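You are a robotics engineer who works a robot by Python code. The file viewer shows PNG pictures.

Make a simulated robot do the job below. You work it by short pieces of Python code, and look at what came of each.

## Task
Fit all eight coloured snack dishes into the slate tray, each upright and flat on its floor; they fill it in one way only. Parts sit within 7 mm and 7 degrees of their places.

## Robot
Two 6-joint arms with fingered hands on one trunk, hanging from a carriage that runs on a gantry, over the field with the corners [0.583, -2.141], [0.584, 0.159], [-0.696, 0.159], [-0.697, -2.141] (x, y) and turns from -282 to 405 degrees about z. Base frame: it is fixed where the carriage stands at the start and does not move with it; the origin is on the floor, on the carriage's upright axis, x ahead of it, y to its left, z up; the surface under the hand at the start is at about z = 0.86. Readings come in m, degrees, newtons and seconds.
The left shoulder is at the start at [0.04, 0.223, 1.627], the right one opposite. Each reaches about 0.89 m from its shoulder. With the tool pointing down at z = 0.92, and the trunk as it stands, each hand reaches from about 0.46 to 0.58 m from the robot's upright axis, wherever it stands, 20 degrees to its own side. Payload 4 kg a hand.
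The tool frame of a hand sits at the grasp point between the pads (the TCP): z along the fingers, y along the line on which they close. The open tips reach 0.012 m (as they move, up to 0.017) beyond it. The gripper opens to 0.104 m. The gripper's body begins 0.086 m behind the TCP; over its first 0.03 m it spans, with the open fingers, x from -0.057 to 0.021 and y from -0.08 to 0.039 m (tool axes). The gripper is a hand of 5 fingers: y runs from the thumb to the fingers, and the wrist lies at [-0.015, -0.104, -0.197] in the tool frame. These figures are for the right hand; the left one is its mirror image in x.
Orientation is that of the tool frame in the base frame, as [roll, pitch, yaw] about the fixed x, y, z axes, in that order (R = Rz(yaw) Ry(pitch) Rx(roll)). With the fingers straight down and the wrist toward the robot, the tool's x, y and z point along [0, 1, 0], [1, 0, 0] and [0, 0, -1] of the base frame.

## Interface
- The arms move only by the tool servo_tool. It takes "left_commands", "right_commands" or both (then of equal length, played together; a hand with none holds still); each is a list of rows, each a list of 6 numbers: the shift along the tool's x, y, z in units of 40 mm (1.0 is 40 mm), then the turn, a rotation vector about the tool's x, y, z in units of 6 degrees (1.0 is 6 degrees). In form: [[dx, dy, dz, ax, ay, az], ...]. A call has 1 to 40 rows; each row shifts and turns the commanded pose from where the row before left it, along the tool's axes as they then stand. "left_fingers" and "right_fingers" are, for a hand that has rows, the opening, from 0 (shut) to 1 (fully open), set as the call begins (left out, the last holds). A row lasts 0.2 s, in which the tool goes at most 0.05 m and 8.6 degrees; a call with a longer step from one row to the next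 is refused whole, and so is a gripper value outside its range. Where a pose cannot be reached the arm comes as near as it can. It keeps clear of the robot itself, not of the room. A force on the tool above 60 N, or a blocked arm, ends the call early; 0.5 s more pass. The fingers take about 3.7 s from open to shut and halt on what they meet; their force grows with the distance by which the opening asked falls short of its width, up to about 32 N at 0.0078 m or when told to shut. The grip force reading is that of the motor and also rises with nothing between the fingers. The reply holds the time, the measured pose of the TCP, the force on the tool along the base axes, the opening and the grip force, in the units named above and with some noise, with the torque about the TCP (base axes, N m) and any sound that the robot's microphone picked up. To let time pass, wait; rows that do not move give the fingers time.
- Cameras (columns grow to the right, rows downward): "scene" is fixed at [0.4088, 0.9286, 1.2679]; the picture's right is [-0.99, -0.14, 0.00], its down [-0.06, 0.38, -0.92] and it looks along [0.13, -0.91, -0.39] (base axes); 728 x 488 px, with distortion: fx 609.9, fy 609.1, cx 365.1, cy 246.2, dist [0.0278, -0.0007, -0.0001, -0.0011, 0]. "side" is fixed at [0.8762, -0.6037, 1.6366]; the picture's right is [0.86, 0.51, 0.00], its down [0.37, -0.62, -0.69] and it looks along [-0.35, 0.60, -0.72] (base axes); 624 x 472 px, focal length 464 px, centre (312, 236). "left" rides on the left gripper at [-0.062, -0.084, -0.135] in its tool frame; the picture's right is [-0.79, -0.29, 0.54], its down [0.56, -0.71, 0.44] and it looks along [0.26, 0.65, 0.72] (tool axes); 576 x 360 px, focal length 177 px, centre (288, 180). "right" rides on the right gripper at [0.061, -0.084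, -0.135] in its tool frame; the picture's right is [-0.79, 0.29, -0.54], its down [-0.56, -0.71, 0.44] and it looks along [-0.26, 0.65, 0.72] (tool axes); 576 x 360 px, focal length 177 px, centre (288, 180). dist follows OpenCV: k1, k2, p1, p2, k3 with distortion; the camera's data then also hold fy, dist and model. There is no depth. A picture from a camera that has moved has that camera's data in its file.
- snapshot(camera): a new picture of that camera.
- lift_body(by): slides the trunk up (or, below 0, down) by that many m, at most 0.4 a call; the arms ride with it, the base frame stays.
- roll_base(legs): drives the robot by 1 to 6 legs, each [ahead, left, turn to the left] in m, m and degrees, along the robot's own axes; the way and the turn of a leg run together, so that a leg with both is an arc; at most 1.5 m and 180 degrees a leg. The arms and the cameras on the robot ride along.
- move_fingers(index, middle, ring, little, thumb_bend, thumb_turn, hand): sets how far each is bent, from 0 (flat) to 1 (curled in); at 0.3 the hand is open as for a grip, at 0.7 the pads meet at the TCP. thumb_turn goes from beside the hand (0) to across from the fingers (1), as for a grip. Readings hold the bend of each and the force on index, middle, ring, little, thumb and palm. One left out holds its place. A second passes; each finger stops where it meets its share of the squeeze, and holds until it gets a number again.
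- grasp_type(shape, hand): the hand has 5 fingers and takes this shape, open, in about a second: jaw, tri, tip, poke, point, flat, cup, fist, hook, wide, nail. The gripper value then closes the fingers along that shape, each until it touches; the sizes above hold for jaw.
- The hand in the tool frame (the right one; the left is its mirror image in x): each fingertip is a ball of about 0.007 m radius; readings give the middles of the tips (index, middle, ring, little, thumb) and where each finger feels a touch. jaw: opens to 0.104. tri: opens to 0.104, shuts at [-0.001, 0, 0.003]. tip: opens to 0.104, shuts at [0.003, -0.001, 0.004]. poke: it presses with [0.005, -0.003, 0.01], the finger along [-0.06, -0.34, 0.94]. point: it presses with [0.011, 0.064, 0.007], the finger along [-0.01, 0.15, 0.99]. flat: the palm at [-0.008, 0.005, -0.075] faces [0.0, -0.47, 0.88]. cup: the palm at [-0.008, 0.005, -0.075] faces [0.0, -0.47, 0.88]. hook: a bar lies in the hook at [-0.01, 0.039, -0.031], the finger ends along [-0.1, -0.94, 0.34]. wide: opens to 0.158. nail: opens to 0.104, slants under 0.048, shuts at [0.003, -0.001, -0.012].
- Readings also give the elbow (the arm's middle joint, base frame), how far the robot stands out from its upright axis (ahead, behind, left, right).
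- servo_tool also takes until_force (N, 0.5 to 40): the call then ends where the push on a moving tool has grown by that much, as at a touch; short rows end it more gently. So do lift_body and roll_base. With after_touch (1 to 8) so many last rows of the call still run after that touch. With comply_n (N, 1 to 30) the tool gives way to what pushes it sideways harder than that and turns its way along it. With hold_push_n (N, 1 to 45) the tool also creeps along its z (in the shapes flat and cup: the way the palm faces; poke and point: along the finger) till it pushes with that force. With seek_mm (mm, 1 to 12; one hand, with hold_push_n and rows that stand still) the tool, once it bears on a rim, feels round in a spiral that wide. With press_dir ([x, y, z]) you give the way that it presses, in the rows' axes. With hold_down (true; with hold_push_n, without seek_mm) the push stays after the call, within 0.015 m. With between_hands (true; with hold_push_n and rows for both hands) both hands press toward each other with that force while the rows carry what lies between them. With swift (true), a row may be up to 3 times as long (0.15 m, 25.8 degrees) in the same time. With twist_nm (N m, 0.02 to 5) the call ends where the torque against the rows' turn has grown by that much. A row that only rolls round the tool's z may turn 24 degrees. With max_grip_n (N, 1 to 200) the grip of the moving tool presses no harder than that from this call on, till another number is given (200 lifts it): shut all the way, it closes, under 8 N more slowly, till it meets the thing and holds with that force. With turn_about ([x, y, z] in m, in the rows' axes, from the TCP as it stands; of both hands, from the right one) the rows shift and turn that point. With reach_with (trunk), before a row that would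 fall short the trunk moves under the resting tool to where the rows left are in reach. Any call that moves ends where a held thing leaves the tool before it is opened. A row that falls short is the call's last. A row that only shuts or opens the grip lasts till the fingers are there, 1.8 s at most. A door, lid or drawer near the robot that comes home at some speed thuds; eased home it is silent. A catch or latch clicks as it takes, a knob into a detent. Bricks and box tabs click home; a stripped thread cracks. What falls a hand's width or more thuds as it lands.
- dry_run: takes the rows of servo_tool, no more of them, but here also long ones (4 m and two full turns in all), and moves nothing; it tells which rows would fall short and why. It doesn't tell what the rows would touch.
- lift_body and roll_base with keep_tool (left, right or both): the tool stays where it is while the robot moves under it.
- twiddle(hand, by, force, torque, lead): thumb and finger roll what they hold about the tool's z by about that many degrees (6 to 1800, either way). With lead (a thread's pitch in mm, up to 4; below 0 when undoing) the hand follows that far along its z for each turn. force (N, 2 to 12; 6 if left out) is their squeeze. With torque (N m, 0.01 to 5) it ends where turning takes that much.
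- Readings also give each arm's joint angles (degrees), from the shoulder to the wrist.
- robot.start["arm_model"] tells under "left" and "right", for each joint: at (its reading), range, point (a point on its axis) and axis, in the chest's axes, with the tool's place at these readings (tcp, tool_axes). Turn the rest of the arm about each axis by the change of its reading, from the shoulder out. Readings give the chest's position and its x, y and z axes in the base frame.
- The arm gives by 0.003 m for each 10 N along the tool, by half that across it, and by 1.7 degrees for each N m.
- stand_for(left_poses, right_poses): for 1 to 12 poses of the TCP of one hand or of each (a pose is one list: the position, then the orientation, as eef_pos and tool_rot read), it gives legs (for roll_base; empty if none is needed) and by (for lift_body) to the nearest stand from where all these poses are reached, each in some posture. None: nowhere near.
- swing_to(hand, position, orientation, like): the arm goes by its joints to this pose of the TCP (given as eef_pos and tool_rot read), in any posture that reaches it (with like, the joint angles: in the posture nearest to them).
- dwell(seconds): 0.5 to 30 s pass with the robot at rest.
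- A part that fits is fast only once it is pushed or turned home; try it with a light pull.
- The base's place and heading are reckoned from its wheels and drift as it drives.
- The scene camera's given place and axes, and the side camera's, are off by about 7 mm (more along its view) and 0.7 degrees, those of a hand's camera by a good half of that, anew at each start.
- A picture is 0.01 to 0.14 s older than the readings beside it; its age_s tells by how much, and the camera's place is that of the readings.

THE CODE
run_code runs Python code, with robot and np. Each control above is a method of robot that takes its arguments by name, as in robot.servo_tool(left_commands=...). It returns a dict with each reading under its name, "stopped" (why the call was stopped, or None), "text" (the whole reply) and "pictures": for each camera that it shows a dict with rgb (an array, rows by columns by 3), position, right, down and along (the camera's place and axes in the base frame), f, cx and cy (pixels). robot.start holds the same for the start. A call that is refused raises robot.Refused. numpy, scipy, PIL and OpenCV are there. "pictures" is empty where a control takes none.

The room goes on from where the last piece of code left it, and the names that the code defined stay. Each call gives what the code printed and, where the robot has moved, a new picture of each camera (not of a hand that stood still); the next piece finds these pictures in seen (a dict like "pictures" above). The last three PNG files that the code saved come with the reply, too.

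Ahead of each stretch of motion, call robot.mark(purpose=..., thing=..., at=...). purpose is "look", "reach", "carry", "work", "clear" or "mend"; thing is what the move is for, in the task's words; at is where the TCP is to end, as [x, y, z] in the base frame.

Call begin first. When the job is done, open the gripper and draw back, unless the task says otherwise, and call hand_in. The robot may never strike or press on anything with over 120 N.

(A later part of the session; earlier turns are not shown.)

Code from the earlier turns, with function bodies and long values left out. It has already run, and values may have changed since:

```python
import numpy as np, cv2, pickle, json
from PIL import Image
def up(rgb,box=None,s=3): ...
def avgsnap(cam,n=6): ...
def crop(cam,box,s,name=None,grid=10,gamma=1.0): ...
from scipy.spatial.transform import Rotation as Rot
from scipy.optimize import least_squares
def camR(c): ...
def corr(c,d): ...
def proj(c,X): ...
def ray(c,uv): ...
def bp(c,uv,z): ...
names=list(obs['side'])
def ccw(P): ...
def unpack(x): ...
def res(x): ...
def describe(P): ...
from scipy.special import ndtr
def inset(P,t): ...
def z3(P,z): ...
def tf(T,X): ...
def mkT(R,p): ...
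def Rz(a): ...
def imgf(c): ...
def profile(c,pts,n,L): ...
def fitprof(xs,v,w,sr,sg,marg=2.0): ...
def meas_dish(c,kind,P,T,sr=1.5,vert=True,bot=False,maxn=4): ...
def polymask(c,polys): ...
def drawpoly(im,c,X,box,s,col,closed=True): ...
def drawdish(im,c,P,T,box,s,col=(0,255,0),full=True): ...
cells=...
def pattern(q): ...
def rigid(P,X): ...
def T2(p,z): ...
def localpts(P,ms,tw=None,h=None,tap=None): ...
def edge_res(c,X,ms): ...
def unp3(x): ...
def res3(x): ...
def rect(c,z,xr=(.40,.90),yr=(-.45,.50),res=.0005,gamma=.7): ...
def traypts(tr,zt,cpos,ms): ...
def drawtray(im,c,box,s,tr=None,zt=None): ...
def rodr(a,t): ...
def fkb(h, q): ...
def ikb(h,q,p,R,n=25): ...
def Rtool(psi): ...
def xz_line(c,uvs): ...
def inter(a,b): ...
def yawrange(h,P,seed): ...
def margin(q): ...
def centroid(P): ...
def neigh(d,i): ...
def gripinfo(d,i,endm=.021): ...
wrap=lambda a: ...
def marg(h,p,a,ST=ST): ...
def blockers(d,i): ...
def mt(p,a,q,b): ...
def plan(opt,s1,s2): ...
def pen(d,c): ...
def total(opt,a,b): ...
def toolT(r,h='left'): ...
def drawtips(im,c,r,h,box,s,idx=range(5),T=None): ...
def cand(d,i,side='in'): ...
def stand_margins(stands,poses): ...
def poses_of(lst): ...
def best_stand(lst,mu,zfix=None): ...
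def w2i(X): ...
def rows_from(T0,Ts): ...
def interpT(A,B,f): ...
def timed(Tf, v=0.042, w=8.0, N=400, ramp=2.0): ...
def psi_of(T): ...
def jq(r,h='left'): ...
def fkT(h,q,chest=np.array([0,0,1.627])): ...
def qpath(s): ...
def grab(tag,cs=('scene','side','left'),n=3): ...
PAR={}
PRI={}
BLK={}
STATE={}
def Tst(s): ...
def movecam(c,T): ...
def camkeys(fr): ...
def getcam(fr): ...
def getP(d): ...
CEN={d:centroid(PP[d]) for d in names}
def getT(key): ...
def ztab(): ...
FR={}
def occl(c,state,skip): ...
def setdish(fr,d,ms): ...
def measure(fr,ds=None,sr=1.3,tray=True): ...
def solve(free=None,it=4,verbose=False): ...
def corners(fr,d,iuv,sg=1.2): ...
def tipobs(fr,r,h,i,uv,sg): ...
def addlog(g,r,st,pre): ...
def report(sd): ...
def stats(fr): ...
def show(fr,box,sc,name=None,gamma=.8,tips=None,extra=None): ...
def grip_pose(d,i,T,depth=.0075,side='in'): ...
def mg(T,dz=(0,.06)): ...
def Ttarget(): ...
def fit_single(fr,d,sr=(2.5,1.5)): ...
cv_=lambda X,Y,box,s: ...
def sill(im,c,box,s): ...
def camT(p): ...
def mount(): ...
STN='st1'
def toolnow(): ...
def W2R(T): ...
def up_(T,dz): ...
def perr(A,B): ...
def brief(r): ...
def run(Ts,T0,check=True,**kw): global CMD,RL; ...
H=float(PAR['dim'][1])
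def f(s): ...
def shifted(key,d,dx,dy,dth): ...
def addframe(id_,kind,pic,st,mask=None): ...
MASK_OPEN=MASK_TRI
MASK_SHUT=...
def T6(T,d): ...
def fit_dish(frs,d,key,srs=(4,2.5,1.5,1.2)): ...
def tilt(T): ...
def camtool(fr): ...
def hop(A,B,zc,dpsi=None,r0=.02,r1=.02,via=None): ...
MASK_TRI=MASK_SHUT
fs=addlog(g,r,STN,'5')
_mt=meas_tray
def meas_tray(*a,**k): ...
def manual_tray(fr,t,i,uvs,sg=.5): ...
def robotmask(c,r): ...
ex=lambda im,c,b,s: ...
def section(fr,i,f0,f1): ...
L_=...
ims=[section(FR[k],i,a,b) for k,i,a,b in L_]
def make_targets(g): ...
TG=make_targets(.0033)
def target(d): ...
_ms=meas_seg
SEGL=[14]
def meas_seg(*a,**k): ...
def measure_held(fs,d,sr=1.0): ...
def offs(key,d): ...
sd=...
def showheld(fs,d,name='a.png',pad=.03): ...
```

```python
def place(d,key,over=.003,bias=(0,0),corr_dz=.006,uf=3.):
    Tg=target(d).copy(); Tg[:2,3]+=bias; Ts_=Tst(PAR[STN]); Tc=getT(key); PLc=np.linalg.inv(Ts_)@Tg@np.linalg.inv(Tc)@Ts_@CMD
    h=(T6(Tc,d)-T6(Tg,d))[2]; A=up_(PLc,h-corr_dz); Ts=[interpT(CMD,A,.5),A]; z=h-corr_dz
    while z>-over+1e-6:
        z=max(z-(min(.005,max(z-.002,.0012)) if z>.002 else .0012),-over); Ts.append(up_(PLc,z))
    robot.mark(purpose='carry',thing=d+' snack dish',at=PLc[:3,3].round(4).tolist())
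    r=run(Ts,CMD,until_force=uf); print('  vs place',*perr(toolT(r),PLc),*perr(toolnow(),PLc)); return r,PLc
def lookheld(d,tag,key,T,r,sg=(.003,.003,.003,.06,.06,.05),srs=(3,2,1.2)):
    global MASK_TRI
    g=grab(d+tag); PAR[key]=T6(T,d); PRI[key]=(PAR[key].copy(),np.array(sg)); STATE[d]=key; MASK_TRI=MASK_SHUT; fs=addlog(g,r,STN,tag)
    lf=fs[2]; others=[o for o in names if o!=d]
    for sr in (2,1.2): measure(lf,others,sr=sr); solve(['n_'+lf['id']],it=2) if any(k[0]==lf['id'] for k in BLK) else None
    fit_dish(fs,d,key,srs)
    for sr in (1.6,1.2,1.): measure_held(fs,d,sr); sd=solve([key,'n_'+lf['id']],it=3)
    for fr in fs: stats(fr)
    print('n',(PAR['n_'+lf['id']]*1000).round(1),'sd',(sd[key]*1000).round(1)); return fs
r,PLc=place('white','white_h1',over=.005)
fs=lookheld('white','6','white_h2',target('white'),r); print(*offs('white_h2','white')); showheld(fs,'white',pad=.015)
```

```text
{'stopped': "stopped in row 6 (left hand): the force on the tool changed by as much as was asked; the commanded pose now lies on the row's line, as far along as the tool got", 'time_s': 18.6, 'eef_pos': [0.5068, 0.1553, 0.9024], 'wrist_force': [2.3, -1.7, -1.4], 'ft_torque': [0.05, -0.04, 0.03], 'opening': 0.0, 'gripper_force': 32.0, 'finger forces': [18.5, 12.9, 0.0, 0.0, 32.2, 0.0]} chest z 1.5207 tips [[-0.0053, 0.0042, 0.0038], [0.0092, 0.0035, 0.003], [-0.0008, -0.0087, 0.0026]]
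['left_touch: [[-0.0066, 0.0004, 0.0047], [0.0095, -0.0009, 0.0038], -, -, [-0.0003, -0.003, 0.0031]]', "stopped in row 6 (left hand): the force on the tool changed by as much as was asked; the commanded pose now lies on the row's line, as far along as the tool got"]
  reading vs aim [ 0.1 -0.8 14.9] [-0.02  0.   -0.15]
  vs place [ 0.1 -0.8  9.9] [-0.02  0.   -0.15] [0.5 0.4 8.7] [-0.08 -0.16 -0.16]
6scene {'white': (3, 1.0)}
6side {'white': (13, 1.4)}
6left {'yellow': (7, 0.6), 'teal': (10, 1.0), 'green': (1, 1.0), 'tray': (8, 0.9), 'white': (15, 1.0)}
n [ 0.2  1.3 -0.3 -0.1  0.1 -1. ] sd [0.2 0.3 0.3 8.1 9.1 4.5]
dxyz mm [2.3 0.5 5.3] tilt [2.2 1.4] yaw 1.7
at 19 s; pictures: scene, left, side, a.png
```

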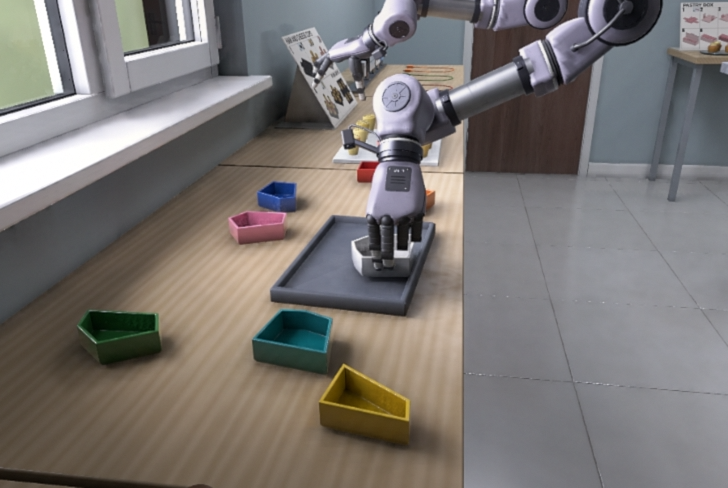

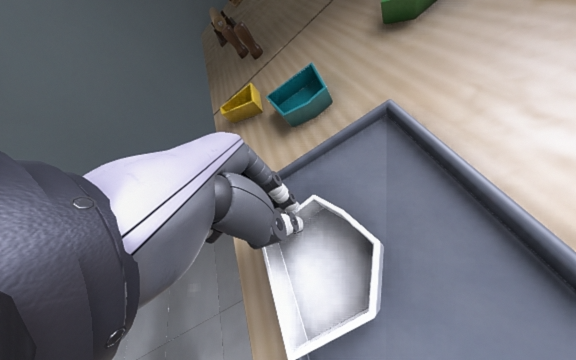

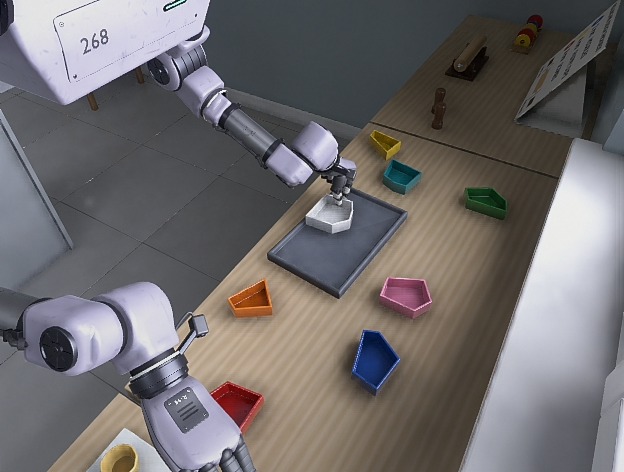

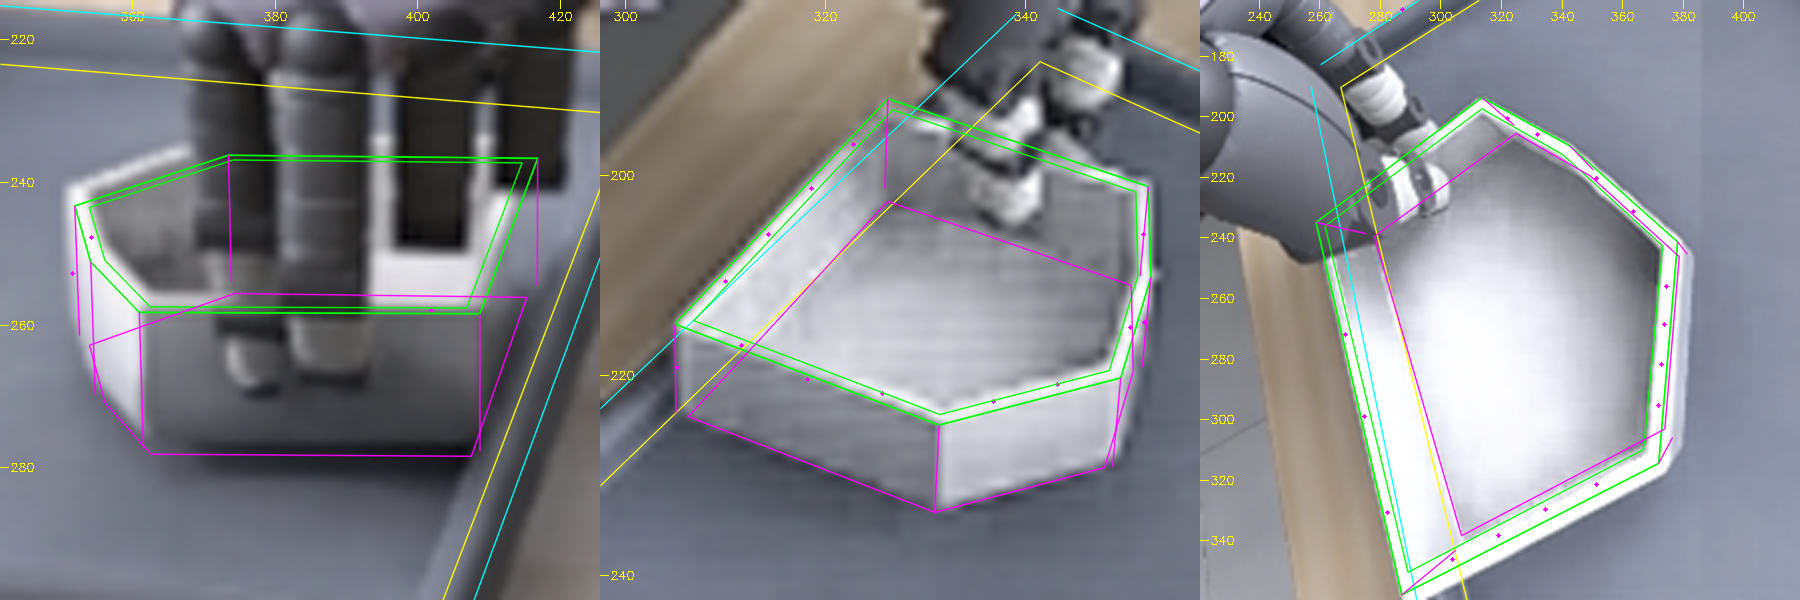

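```python
ims=[crop(FR['6left']['pic'],(240,180,400,360),5,grid=20),crop(FR['6side']['pic'],(298,182,358,242),15,grid=10,gamma=.9)]
Image.fromarray(np.hstack(ims)).save('a.png')
Image.fromarray(np.hstack([crop(FR[k]['pic'],(345,215,435,290),10,grid=10,gamma=.7) for k in ('5scene','6scene')])).save('b.png')
Image.fromarray(np.hstack([crop(FR[k]['pic'],(240,180,400,360),4,grid=20,gamma=2.) for k in ('4left','5left','6left')])).save('c.png')
print(RL['text'])
```

```text
time_s: 18.6
left_eef_pos: [0.5068, 0.1553, 0.9024]
left_tool_rot: [-176.6, 0.1, 179.3]
left_wrist_force: [2.3, -1.7, -1.4]
left_ft_torque: [0.05, -0.04, 0.03]
left_opening: 0.0
left_gripper_force: 32.0
left_shape: tri
left_bend: [0.7, 0.71, 1.0, 1.0, 0.69, 1.0]
left_finger forces: [18.5, 12.9, 0.0, 0.0, 32.2, 0.0]
left_fingertips: [[-0.0053, 0.0042, 0.0038], [0.0092, 0.0035, 0.003], [0.0275, -0.0044, -0.066], [0.0422, -0.0064, -0.0705], [-0.0008, -0.0087, 0.0026]]
left_touch: [[-0.0066, 0.0004, 0.0047], [0.0095, -0.0009, 0.0038], -, -, [-0.0003, -0.003, 0.0031]]
left_joint angles: [-37.7, 4.6, 0.0, 102.5, -32.2, -69.1, 104.9]
left_elbow: [0.2077, 0.0179, 1.2311]
right_eef_pos: [0.6927, -0.5082, 1.0365]
right_tool_rot: [163.7, 16.7, 78.8]
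right_wrist_force: [0.1, -1.2, -0.6]
right_ft_torque: [-0.02, -0.01, -0.02]
right_opening: 0.1037
right_gripper_force: 0.0
right_shape: jaw
right_bend: [0.3, 0.3, 0.3, 0.3, 0.3, 0.98]
right_finger forces: [0.0, 0.0, 0.1, 0.0, 0.0, 0.1]
right_fingertips: [[0.0108, 0.0577, 0.0033], [-0.0096, 0.0589, 0.0037], [-0.0314, 0.0586, -0.0008], [-0.0552, 0.0551, -0.0184], [0.0012, -0.0598, 0.0027]]
right_joint angles: [-32.1, 14.1, 0.0, 129.9, 157.8, 51.9, -157.7]
right_elbow: [0.2424, -0.5448, 1.2208]
left joints allow a turn about the tool's z of: [80.0, -80.0]
trunk travel left (down, up): [-0.693, 0.107]
robot x, y, heading: [0.3544, -0.2336, 0.2]
stands out: [0.408, 0.212, 0.437, 0.367]
chest position: [0.3537, -0.2339, 1.5207]
chest axes: [[1.0, 0.0034, 0.0003], [-0.0034, 1.0, -0.0002], [-0.0003, 0.0002, 1.0]]
stopped in row 6 (left hand): the force on the tool changed by as much as was asked; the commanded pose now lies on the row's line, as far along as the tool got
at 19 s; pictures: a.png, b.png, c.png
```

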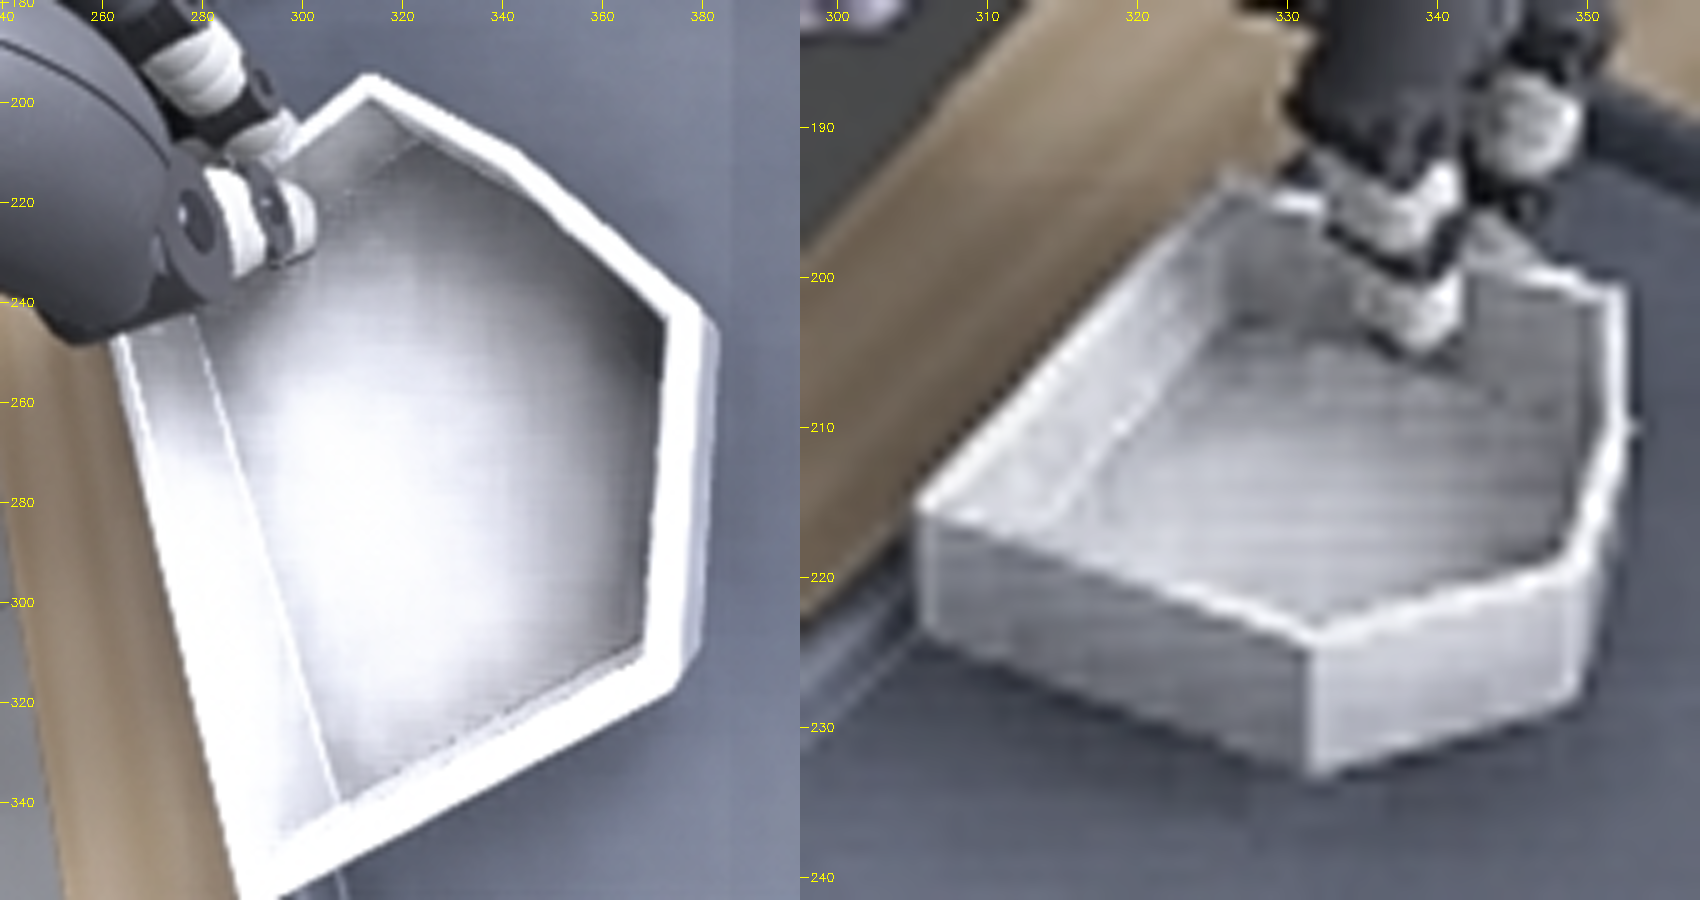

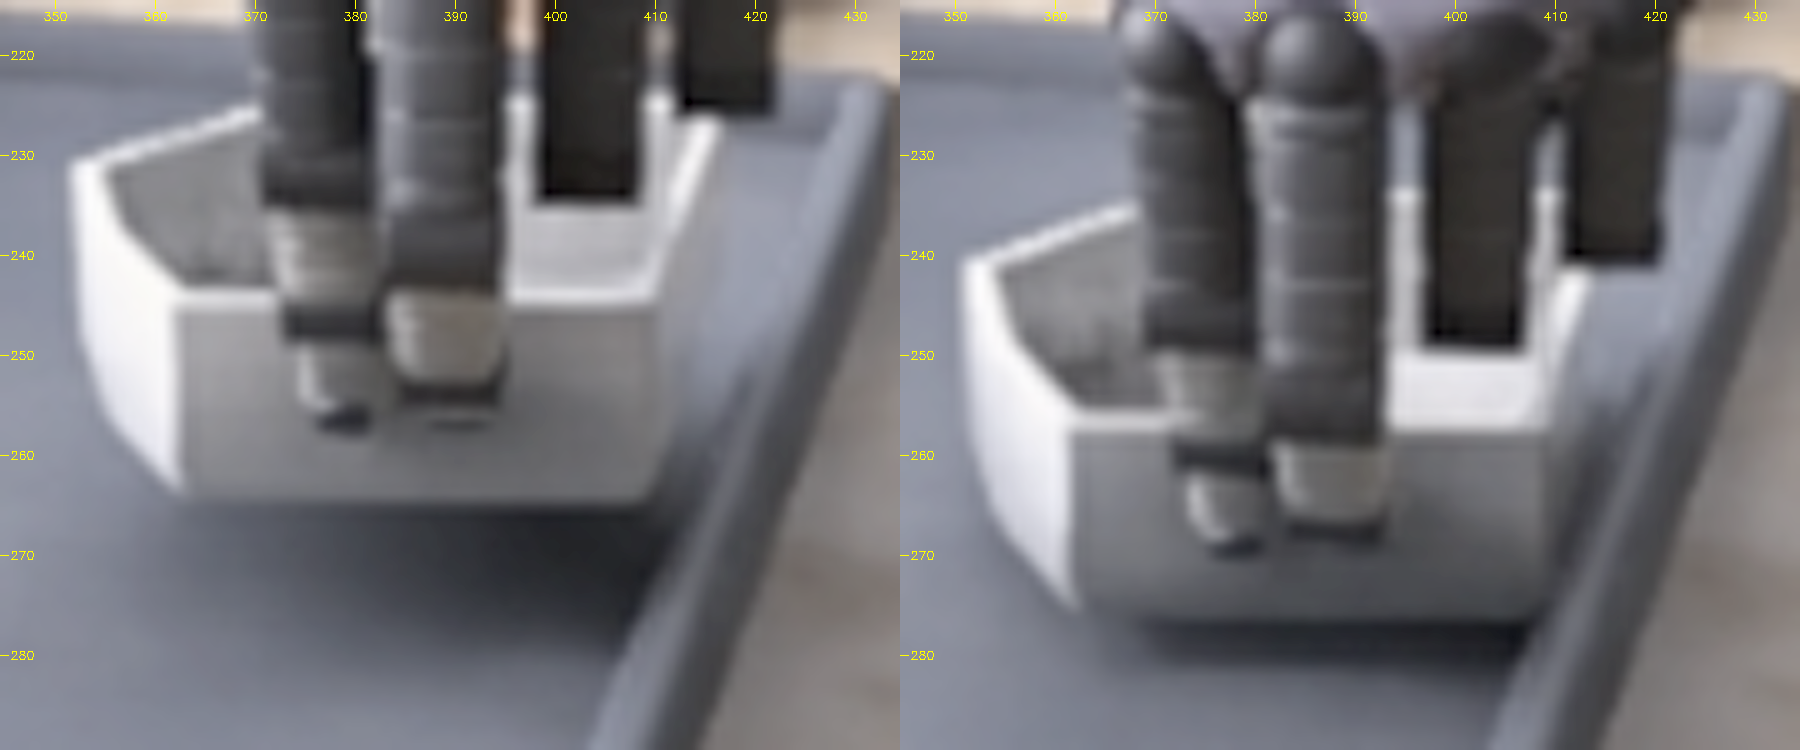

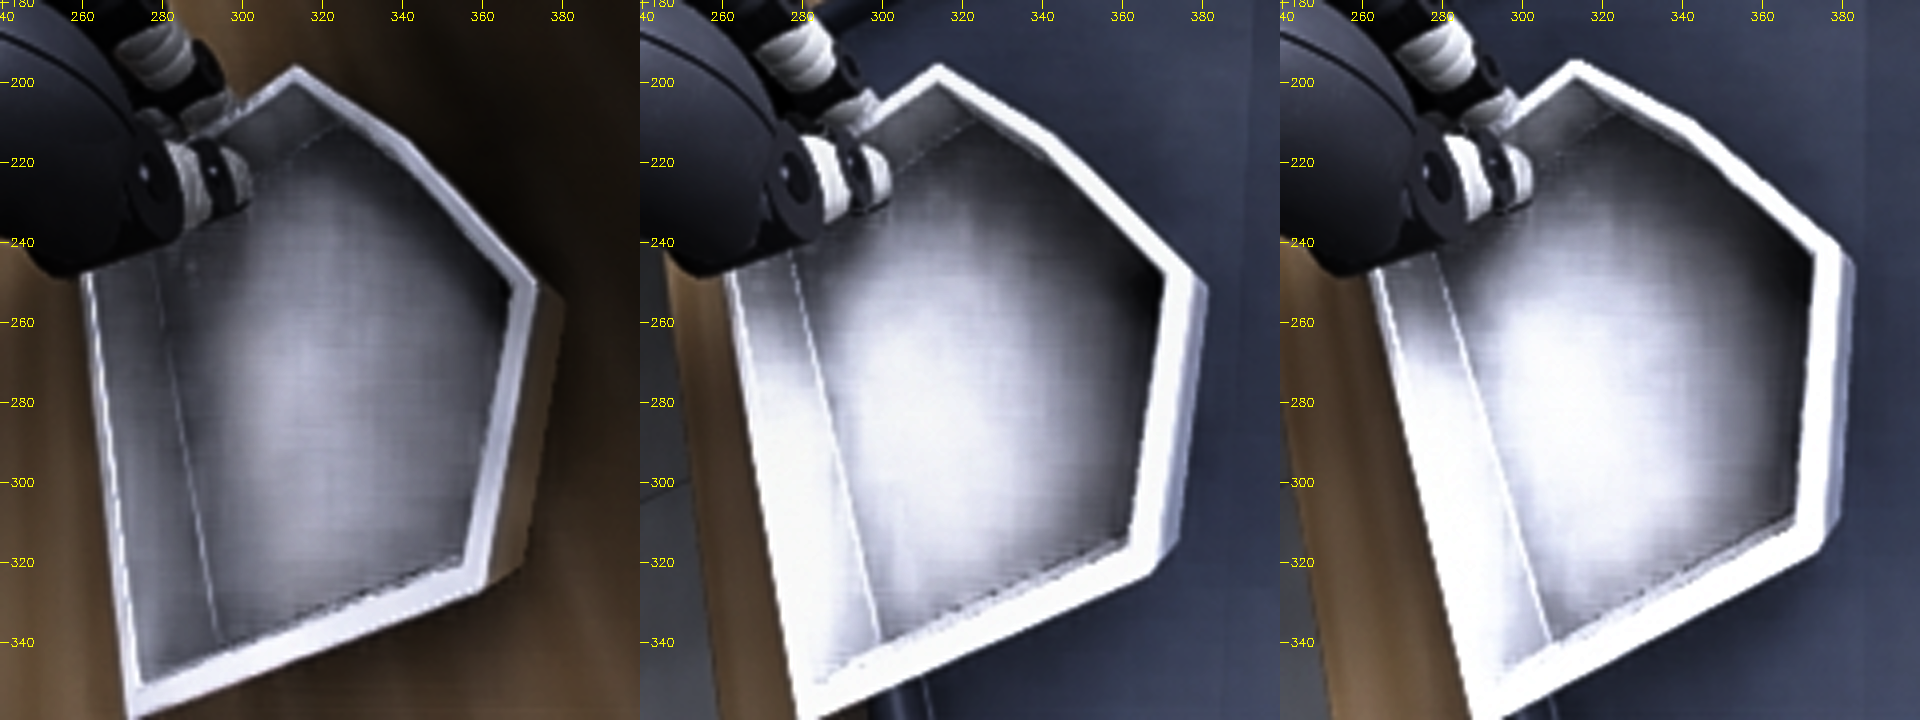

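```python
for fr in fs: BLK.pop((fr['id'],'white'),None)
PRI['white_h2']=(PAR['white_h2'].copy(),np.array([.01,.01,.01,.1,.1,.1]))
corners(FR['6left'],'white',[(i,cv_(x,y,(240,180),5)) for i,x,y in ((4,368,70),(2,701,303),(1,680,686))],.7)
corners(FR['6side'],'white',[(i,cv_(x-800,y,(298,182),15)) for i,x,y in ((5,1228,170),(4,1626,287),(2,1594,565),(1,1314,648),(0,912,510))],.4)
corners(FR['6scene'],'white',[(i,cv_(x-900,y,(345,215),10)) for i,x,y in ((2,962,261),(4,1068,430),(5,1547,430))],.4)
solve(['white_h2']); print(*offs('white_h2','white'))
for sr in (1.5,1.2,1.):
    measure_held(fs,'white',sr); sd=solve(['white_h2','n_6left']); print(*offs('white_h2','white'))
for fr in fs: stats(fr)
def intray(key,d):
    Ti=np.linalg.inv(T2(PAR['TR'][:3],ztab())); return (tf(Ti@getT(key),z3(getP(d),-H))*1000).round(1)
print(intray('white_h1','white')); print(intray('white_h2','white'))
for k,f_ in (('white_h0','4left'),('white_h1','5left'),('white_h2','6left')):
    I=np.linalg.inv(camtool(FR[f_]))@grip_pose('white',4,getT(k),depth=.009); print(k,(I[:3,3]*1000).round(1),np.degrees(Rot.from_matrix(I[:3,:3]).as_rotvec()).round(1))
showheld(fs,'white',pad=.015)
```

```text
dxyz mm [ 3.5 -1.3  7.5] tilt [ 0.8 -0.2] yaw 3.2
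dxyz mm [ 3.2 -1.2  7.5] tilt [1. 0.] yaw 3.1
dxyz mm [ 3.1 -1.1  7.4] tilt [ 1.  -0.2] yaw 3.1
dxyz mm [ 3.1 -1.1  7.3] tilt [ 0.9 -0.4] yaw 3.0
6scene {'white': (8, 1.2)}
6side {'white': (12, 0.5)}
6left {'yellow': (7, 0.6), 'teal': (10, 1.1), 'green': (1, 1.2), 'tray': (8, 0.8), 'white': (15, 0.9)}
[[-80.6 -23.9  29.5]
 [-13.5 -14.1  29.4]
 [ 11.5  22.3  31.4]
 [ -0.4  53.4  33.3]
 [-17.2  78.5  34.9]
 [-84.3  66.9  34.8]]
[[-78.1 -24.7  13.7]
 [-11.2 -14.1  14.3]
 [ 13.3  22.7  15. ]
 [  1.   53.7  15.4]
 [-16.1  78.6  15.8]
 [-83.   66.2  15.2]]
white_h0 [ 0.6 -2.4  0.8] [ 0.5 -0.7 -0.7]
white_h1 [ 0.7 -2.6 -1.1] [-3.2  0.1 -2.8]
white_h2 [ 0.6 -2.9 -0.6] [-4.3 -0.3 -6.1]
at 19 s; pictures: a.png
```

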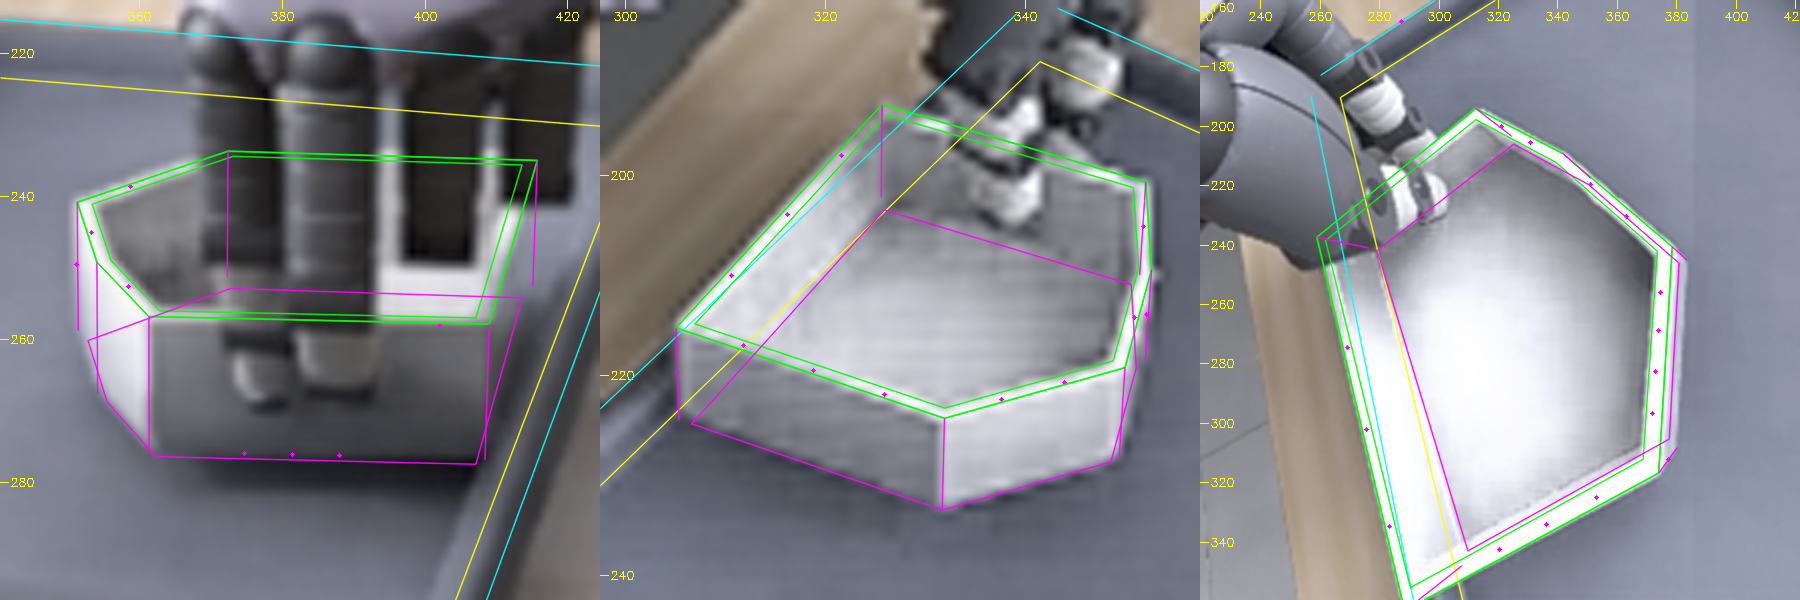

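```python
def trayrect(fr,z,res=.00025,ext=(.1,.156)):
    c=getcam(fr); T=T2(PAR['TR'][:3],ztab()); xs=np.arange(-ext[0],ext[0]+1e-9,res); ys=np.arange(-ext[1],ext[1]+1e-9,res); X,Y=np.meshgrid(xs,ys,indexing='ij')
    W=tf(T,np.c_[X.ravel(),Y.ravel(),np.full(X.size,z)]); U=proj(c,W); U[(W-c['position'])@c['along']<.02]=-10; U=np.clip(U,-20,2000).reshape(*X.shape,2).astype(np.float32)
    bad=occl(c,fr['state'],None)|(c['mask'] if c.get('mask') is not None else False); ok=cv2.erode((~bad).astype(np.uint8),np.ones((3,3),np.uint8),borderValue=0)
    return xs,ys,cv2.remap(imgf(c),U[...,0],U[...,1],cv2.INTER_CUBIC),cv2.remap(ok,U[...,0],U[...,1],cv2.INTER_NEAREST)>0,tf(np.linalg.inv(T),c['position'])[0]
views=['0left','0right','1right','2left','3left','5left','6left','1side','1scene']
RR={k:trayrect(FR[k],.008) for k in views}
im=np.full((150*len(views),1760,3),255,np.uint8)
for j,k in enumerate(views):
    xs,ys,I,ok,cl=RR[k]; Gy=I.mean(2)
    for i in range(4):
        if i%2==0: sel=abs(ys)<.125; A=Gy[:,sel]; O=ok[:,sel]; u=xs*(1 if i==0 else -1); cu=cl[0]*(1 if i==0 else -1); a=.085
        else: sel=abs(xs)<.07; A=Gy[sel].T; O=ok[sel].T; u=ys*(1 if i==1 else -1); cu=cl[1]*(1 if i==1 else -1); a=.141
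        w=(u>a-.0121)&(u<a+.0241); good=O[w&(u<a+.006)&(u>a-.005)].all(0); x0=[0,880,440,1320][i]
        cv2.putText(im,f'{k} side {i} slope {(a-cu)/(cl[2]-.008):.2f}',(x0+5,150*j+14),0,.45,(0,0,0),1)
        for t in range(-12,25,2): cv2.line(im,(x0+(t+12)*12,150*j+20),(x0+(t+12)*12,150*j+145),(255,0,0) if t==0 else (170,170,255) if t%10==0 else (225,225,225),1)
        if good.sum()<6: continue
        p=A[w][:,good].mean(1); p0=p[np.argmin(u[w])]; cv2.polylines(im,[np.c_[x0+(u[w]-a+.012)*12000,150*j+np.clip(80-(p-p0)*1.1,18,148)].astype(np.int32)],False,(0,0,0),1,cv2.LINE_AA)
Image.fromarray(im).save('a.png')
for k in views:
    xs,ys,I,ok,cl=RR[k]; X,Y=np.meshgrid(xs,ys,indexing='ij'); e=np.array([.085,.141]); e/=np.linalg.norm(e); n=np.array([e[1],-e[0]]); Sx=X*e[0]+Y*e[1]; Ux=X*n[0]+Y*n[1]; Gy=I.mean(2); o=[]
    for s0 in (-.12,-.06,0,.06):
        m=(Sx>s0)&(Sx<s0+.06)&(abs(Ux)<.007)
        if ok[m].mean()<.99: o.append(None); continue
        b=np.round(Ux[m]/.00025).astype(int)+28; p=np.bincount(b,Gy[m])/np.maximum(np.bincount(b),1); uu=(np.arange(len(p))-28)*.25; best=[]
        for t in np.arange(-4,4,.05):
            A=np.c_[uu*0+1,uu,ndtr((uu-t)/.8)][2:-2]; co,rs,_,_=np.linalg.lstsq(A,p[2:-2],rcond=None); best.append((rs[0],round(float(t),2),round(float(co[2]),1)))
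        o.append(min(best)[1:])
    print(k,'slope %.2f'%(-(cl[:2]@n)/(cl[2]-.008)),o)
```

```text
0left slope 0.58 [None, (2.15, -2.9), (2.4, -4.8), (2.6, -5.7)]
0right slope -0.22 [(0.45, -3.1), (0.5, -4.5), (0.5, -7.5), (0.55, -12.1)]
1right slope 0.31 [None, None, None, None]
2left slope -0.94 [None, None, None, (-1.05, -5.7)]
3left slope -1.47 [None, None, None, (-2.05, -5.3)]
5left slope -0.12 [None, None, None, (0.85, -11.8)]
6left slope -0.09 [None, None, None, (0.95, -12.8)]
1side slope -0.87 [(-0.4, -2.4), (-0.85, -3.8), (-0.65, -5.5), (-0.6, -8.6)]
1scene slope 1.55 [(3.95, -0.4), (3.95, -1.4), (3.95, -2.7), (3.95, -4.3)]
at 19 s; pictures: a.png
```

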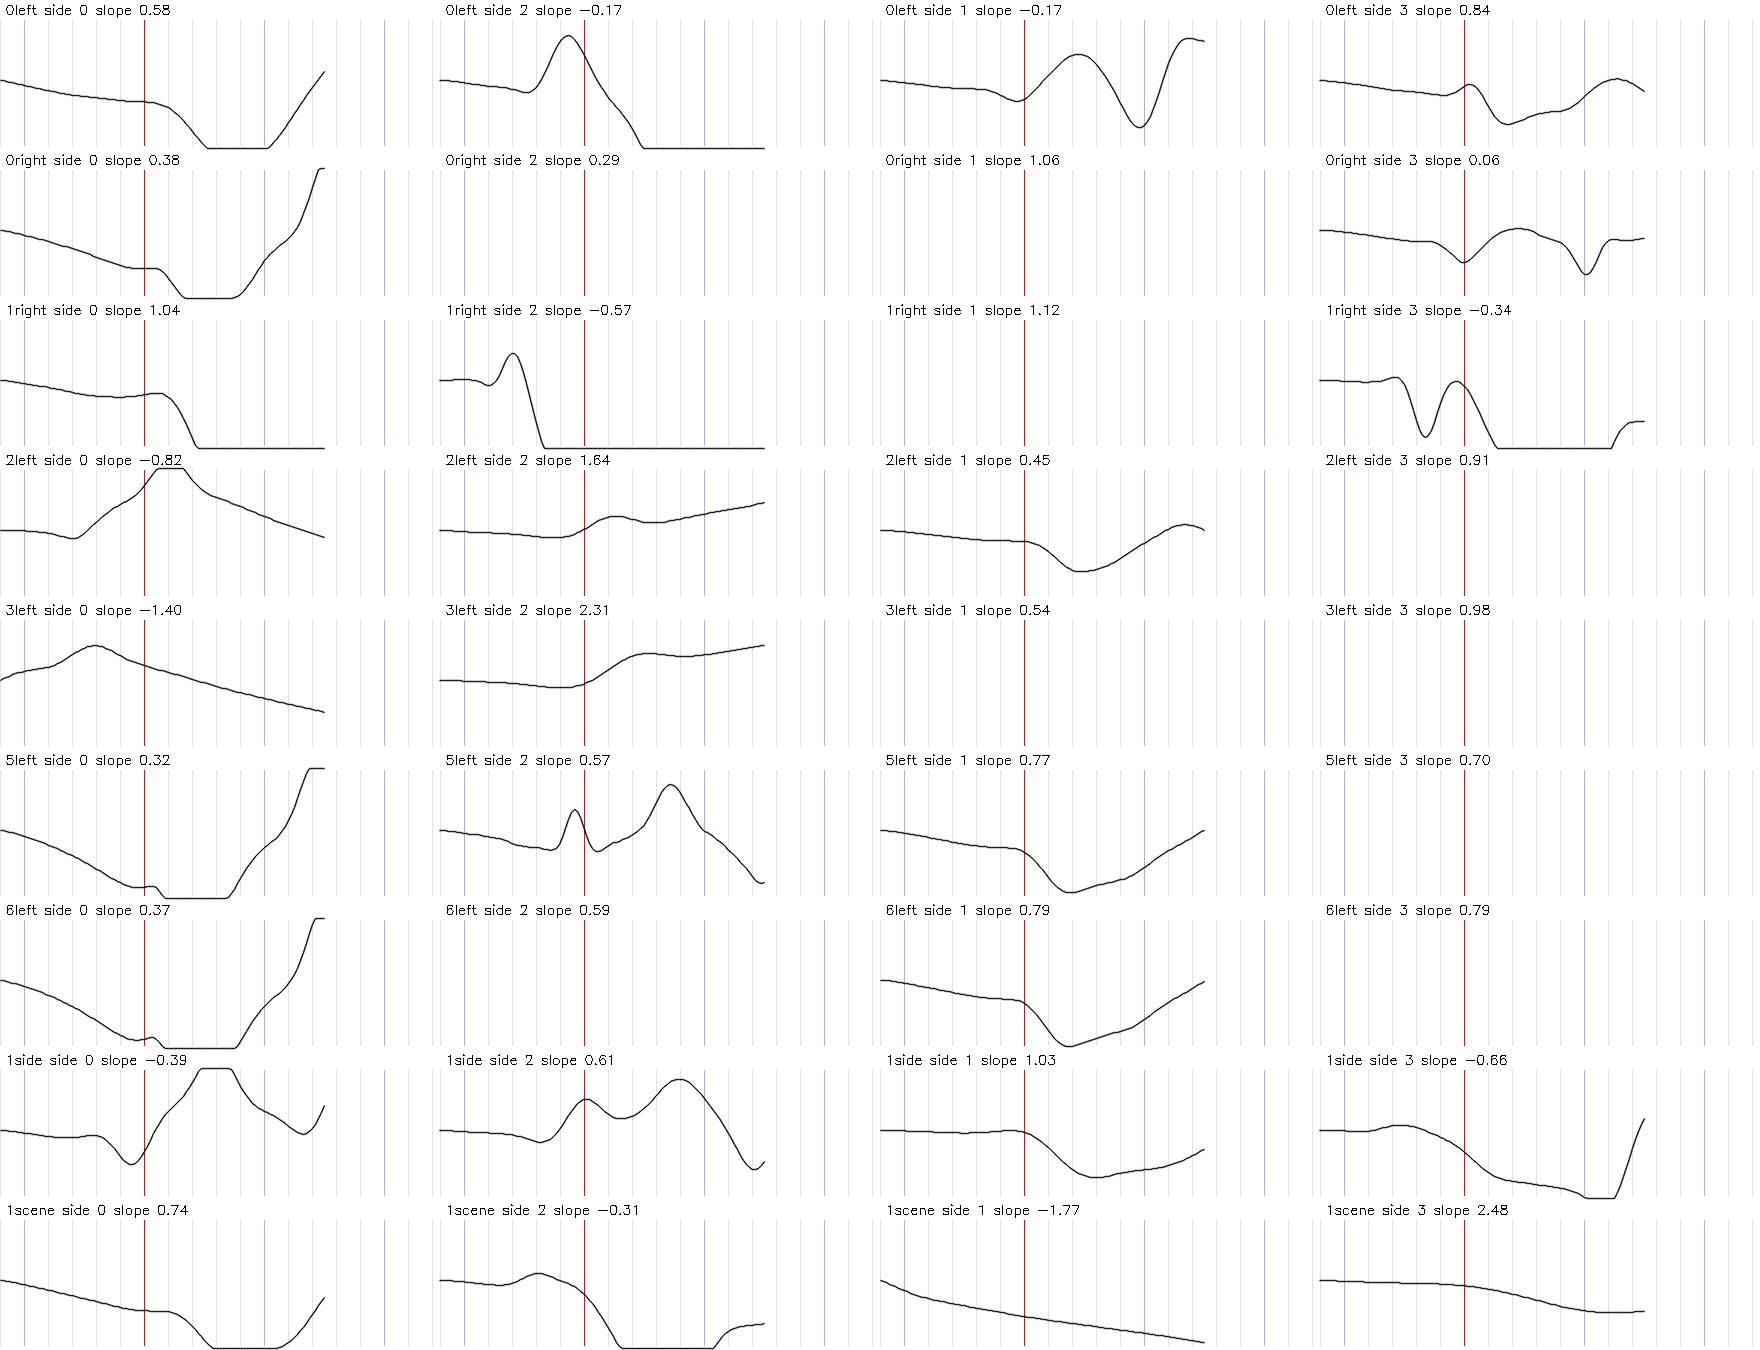

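```python
TOFF=np.array([.00105,0.]); PAR['TR'][7]=.0098; PRI['TR'][0][7]=.0098; PRI['TR'][1][7]=.001
def Ttarget(): return T2(PAR['TR'][:3],PAR['zr'][0]+PAR['TR'][7])@mkT(Rz(180),np.r_[TOFF,0])
TG=make_targets(.0028)
def intray(key,d):
    Ti=np.linalg.inv(Ttarget()@mkT(Rz(180),[0,0,-H])); return (tf(Ti@getT(key),z3(getP(d),-H))*1000).round(1)
def sync(r,PLc):
    global CMD
    if r['stopped']: CMD=up_(PLc,(toolT(r)[2,3]+toolnow()[2,3])/2-PLc[2,3])
sync(RL,PLc); print(*offs('white_h2','white'))
r,PLc=place('white','white_h2',over=.003,bias=(.0003,0),corr_dz=.0015,uf=4.); sync(r,PLc)
fs=lookheld('white','7','white_h3',up_(target('white'),CMD[2,3]-PLc[2,3]),r); print(*offs('white_h3','white')); print(intray('white_h3','white')); showheld(fs,'white',pad=.015)
```

```text
extent [ 83.8041 138.3604] res 0.2624957566457059
dxyz mm [ 1.9 -0.7  5.5] tilt [ 0.9 -0.4] yaw 3.0
{'stopped': "stopped in row 6 (left hand): the force on the tool changed by as much as was asked; the commanded pose now lies on the row's line, as far along as the tool got", 'time_s': 20.4, 'eef_pos': [0.5076, 0.1587, 0.8959], 'wrist_force': [-0.4, -0.2, -0.6], 'ft_torque': [0.04, -0.06, 0.0], 'opening': 0.0, 'gripper_force': 32.0, 'finger forces': [19.1, 12.7, 0.1, 0.1, 31.9, 0.0]} chest z 1.5207 tips [[-0.0053, 0.0042, 0.0038], [0.0092, 0.0017, 0.0038], [-0.0008, -0.0087, 0.0026]]
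['left_touch: [[-0.0062, -0.0003, 0.0051], [0.0091, -0.0023, 0.0024], -, -, [0.0003, -0.0052, 0.0025]]', "stopped in row 6 (left hand): the force on the tool changed by as much as was asked; the commanded pose now lies on the row's line, as far along as the tool got"]
  reading vs aim [-0.   1.8  3.4] [-0.01 -0.17 -0.22]
  vs place [-0.   1.8  0.4] [-0.01 -0.17 -0.22] [1.  2.2 0.6] [-0.13 -0.24 -0.22]
7scene {'white': (7, 0.9)}
7side {'white': (13, 0.9)}
7left {'yellow': (7, 0.5), 'teal': (10, 1.1), 'green': (1, 1.2), 'tray': (7, 1.0), 'white': (16, 1.0)}
n [ 0.5  1.7  0.3 -0.3 -1.8 -1.5] sd [0.2 0.3 0.3 7.6 7.6 5.7]
dxyz mm [0.9 1.8 0.8] tilt [ 0.3 -0.4] yaw 1.2
[[-82.  -21.4   0.2]
 [-14.8 -12.9   0.7]
 [ 10.9  23.1   1.1]
 [ -0.4  54.5   1.3]
 [-16.7  79.9   1.3]
 [-84.   69.7   0.8]]
at 20 s; pictures: scene, left, side, a.png
```

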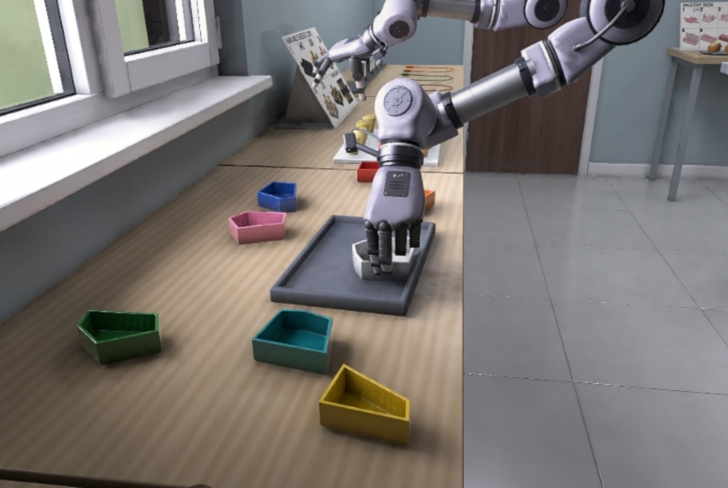

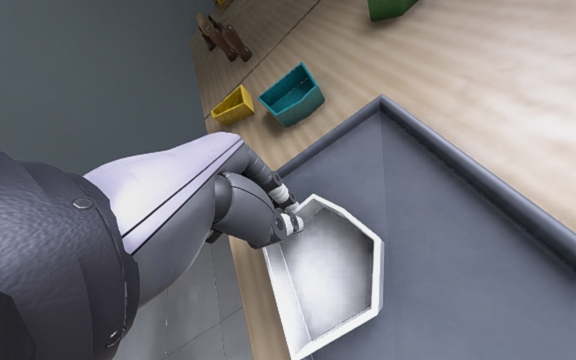

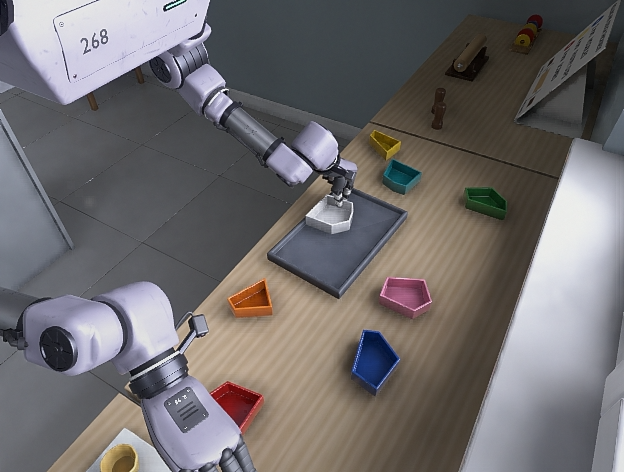

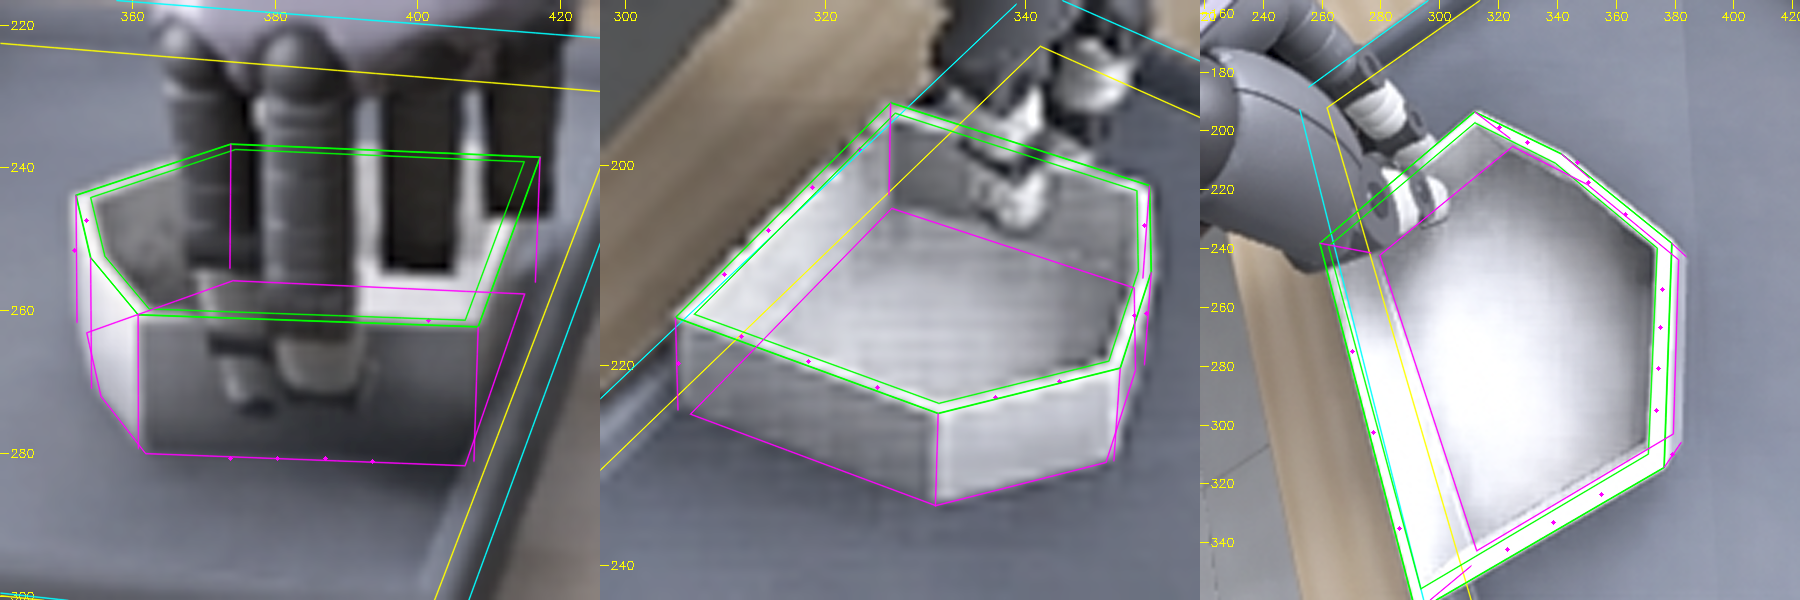

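```python
def nudge(d,key,bias=(0,0),dz=-.0003,yaw_extra=0,n=2):
    Tg=target(d).copy(); c=tf(Tg,np.r_[CEN[d],0])[0]; R=Rz(yaw_extra); Tg=mkT(R,c-R@c+np.r_[bias,dz])@Tg; Ts_=Tst(PAR[STN]); P_=np.linalg.inv(Ts_)@Tg@np.linalg.inv(getT(key))@Ts_@CMD
    robot.mark(purpose='carry',thing=d+' snack dish',at=P_[:3,3].round(4).tolist())
    return run([interpT(CMD,P_,(k+1)/n) for k in range(n)],CMD)
def release(d,op=.22):
    robot.mark(purpose='clear',thing=d+' snack dish',at=CMD[:3,3].round(4).tolist())
    return run([CMD],CMD,check=False,left_fingers=op)
r=nudge('white','white_h3',bias=(.0002,0),yaw_extra=-.3)
r=release('white')
def T3(T): return np.array([T[0,3],T[1,3],np.arctan2(T[1,0],T[0,0])])
def lookplaced(d,tag,r,key=None):
    global MASK_TRI
    key=key or d+'_t0'; g=grab(d+tag); PAR[key]=T3(target(d)); STATE[d]=key; MASK_TRI=MASK_OPEN|MASK_SHUT; fs=addlog(g,r,STN,tag); lf=fs[2]; others=[o for o in names if o!=d]
    for sr in (2,1.2):
        measure(lf,others,sr=sr)
        if any(k[0]==lf['id'] for k in BLK): solve(['n_'+lf['id']],it=2)
    fit_dish(fs,d,key,(3,2,1.2))
    for sr in (1.4,1.): measure_held(fs,d,sr); sd=solve([key,'n_'+lf['id']],it=3)
    for fr in fs: stats(fr)
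    print(*offs(key,d)); return fs
fs=lookplaced('white','8',r); print(intray('white_t0','white')); showheld(fs,'white',pad=.015)
for fr in fs[:2]: print({d:fit_single(fr,d) for d in ('green','teal')})
```

```text
{'stopped': None, 'time_s': 21.0, 'eef_pos': [0.5075, 0.1572, 0.8961], 'wrist_force': [-0.2, 1.2, 1.7], 'ft_torque': [0.07, -0.11, 0.03], 'opening': 0.0, 'gripper_force': 32.2, 'finger forces': [20.5, 13.4, 0.0, 0.0, 33.1, 0.0]} chest z 1.5208 tips [[-0.0053, 0.0042, 0.0038], [0.0092, 0.0017, 0.0038], [0.0003, -0.0091, 0.0032]]
['left_touch: [[-0.0061, 0.0006, 0.0044], [0.0088, -0.0018, 0.0029], -, -, [0.0003, -0.005, 0.0034]]']
  reading vs aim [-0.6  2.1  1.4] [-0.06 -0.07  0.08]
{'stopped': None, 'time_s': 22.5, 'eef_pos': [0.5096, 0.1556, 0.8941], 'wrist_force': [-0.2, 0.8, -0.4], 'ft_torque': [0.0, -0.01, 0.02], 'opening': 0.0233, 'gripper_force': 0.0, 'finger forces': [0.0, 0.0, 0.0, 0.1, 0.1, 0.0]} chest z 1.5207 tips [[-0.0071, 0.0189, 0.0041], [0.01, 0.0193, 0.0031], [0.0002, -0.0212, 0.0033]]
['left_mean force: [-0.07, 0.85, 0.78]', 'right_mean force: [0.0, 0.09, 0.16]']
  reading vs aim [ 1.5  0.5 -0.6] [-0.06 -0.07 -0.02]
8scene {'white': (4, 1.8)}
8side {'white': (11, 0.6)}
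8left {'yellow': (7, 0.3), 'teal': (10, 1.3), 'tray': (7, 0.8), 'white': (15, 0.9)}
dxyz mm [-0.2  0.4  0. ] tilt [0. 0.] yaw 0.3
[[-84.  -22.3   0. ]
 [-16.7 -14.9   0. ]
 [  9.6  20.7   0. ]
 [ -1.2  52.2   0. ]
 [-17.1  77.9   0. ]
 [-84.5  68.7   0. ]]
{'green': (np.float64(-0.2), np.float64(0.1), np.float64(-0.2), 11, 1.1), 'teal': (np.float64(-0.0), np.float64(0.0), np.float64(0.1), 11, 0.3)}
{'green': (np.float64(0.3), np.float64(-0.4), np.float64(-0.5), 7, 0.6), 'teal': (np.float64(0.1), np.float64(0.1), np.float64(0.3), 6, 0.6)}
at 23 s; pictures: scene, left, side, a.png
```

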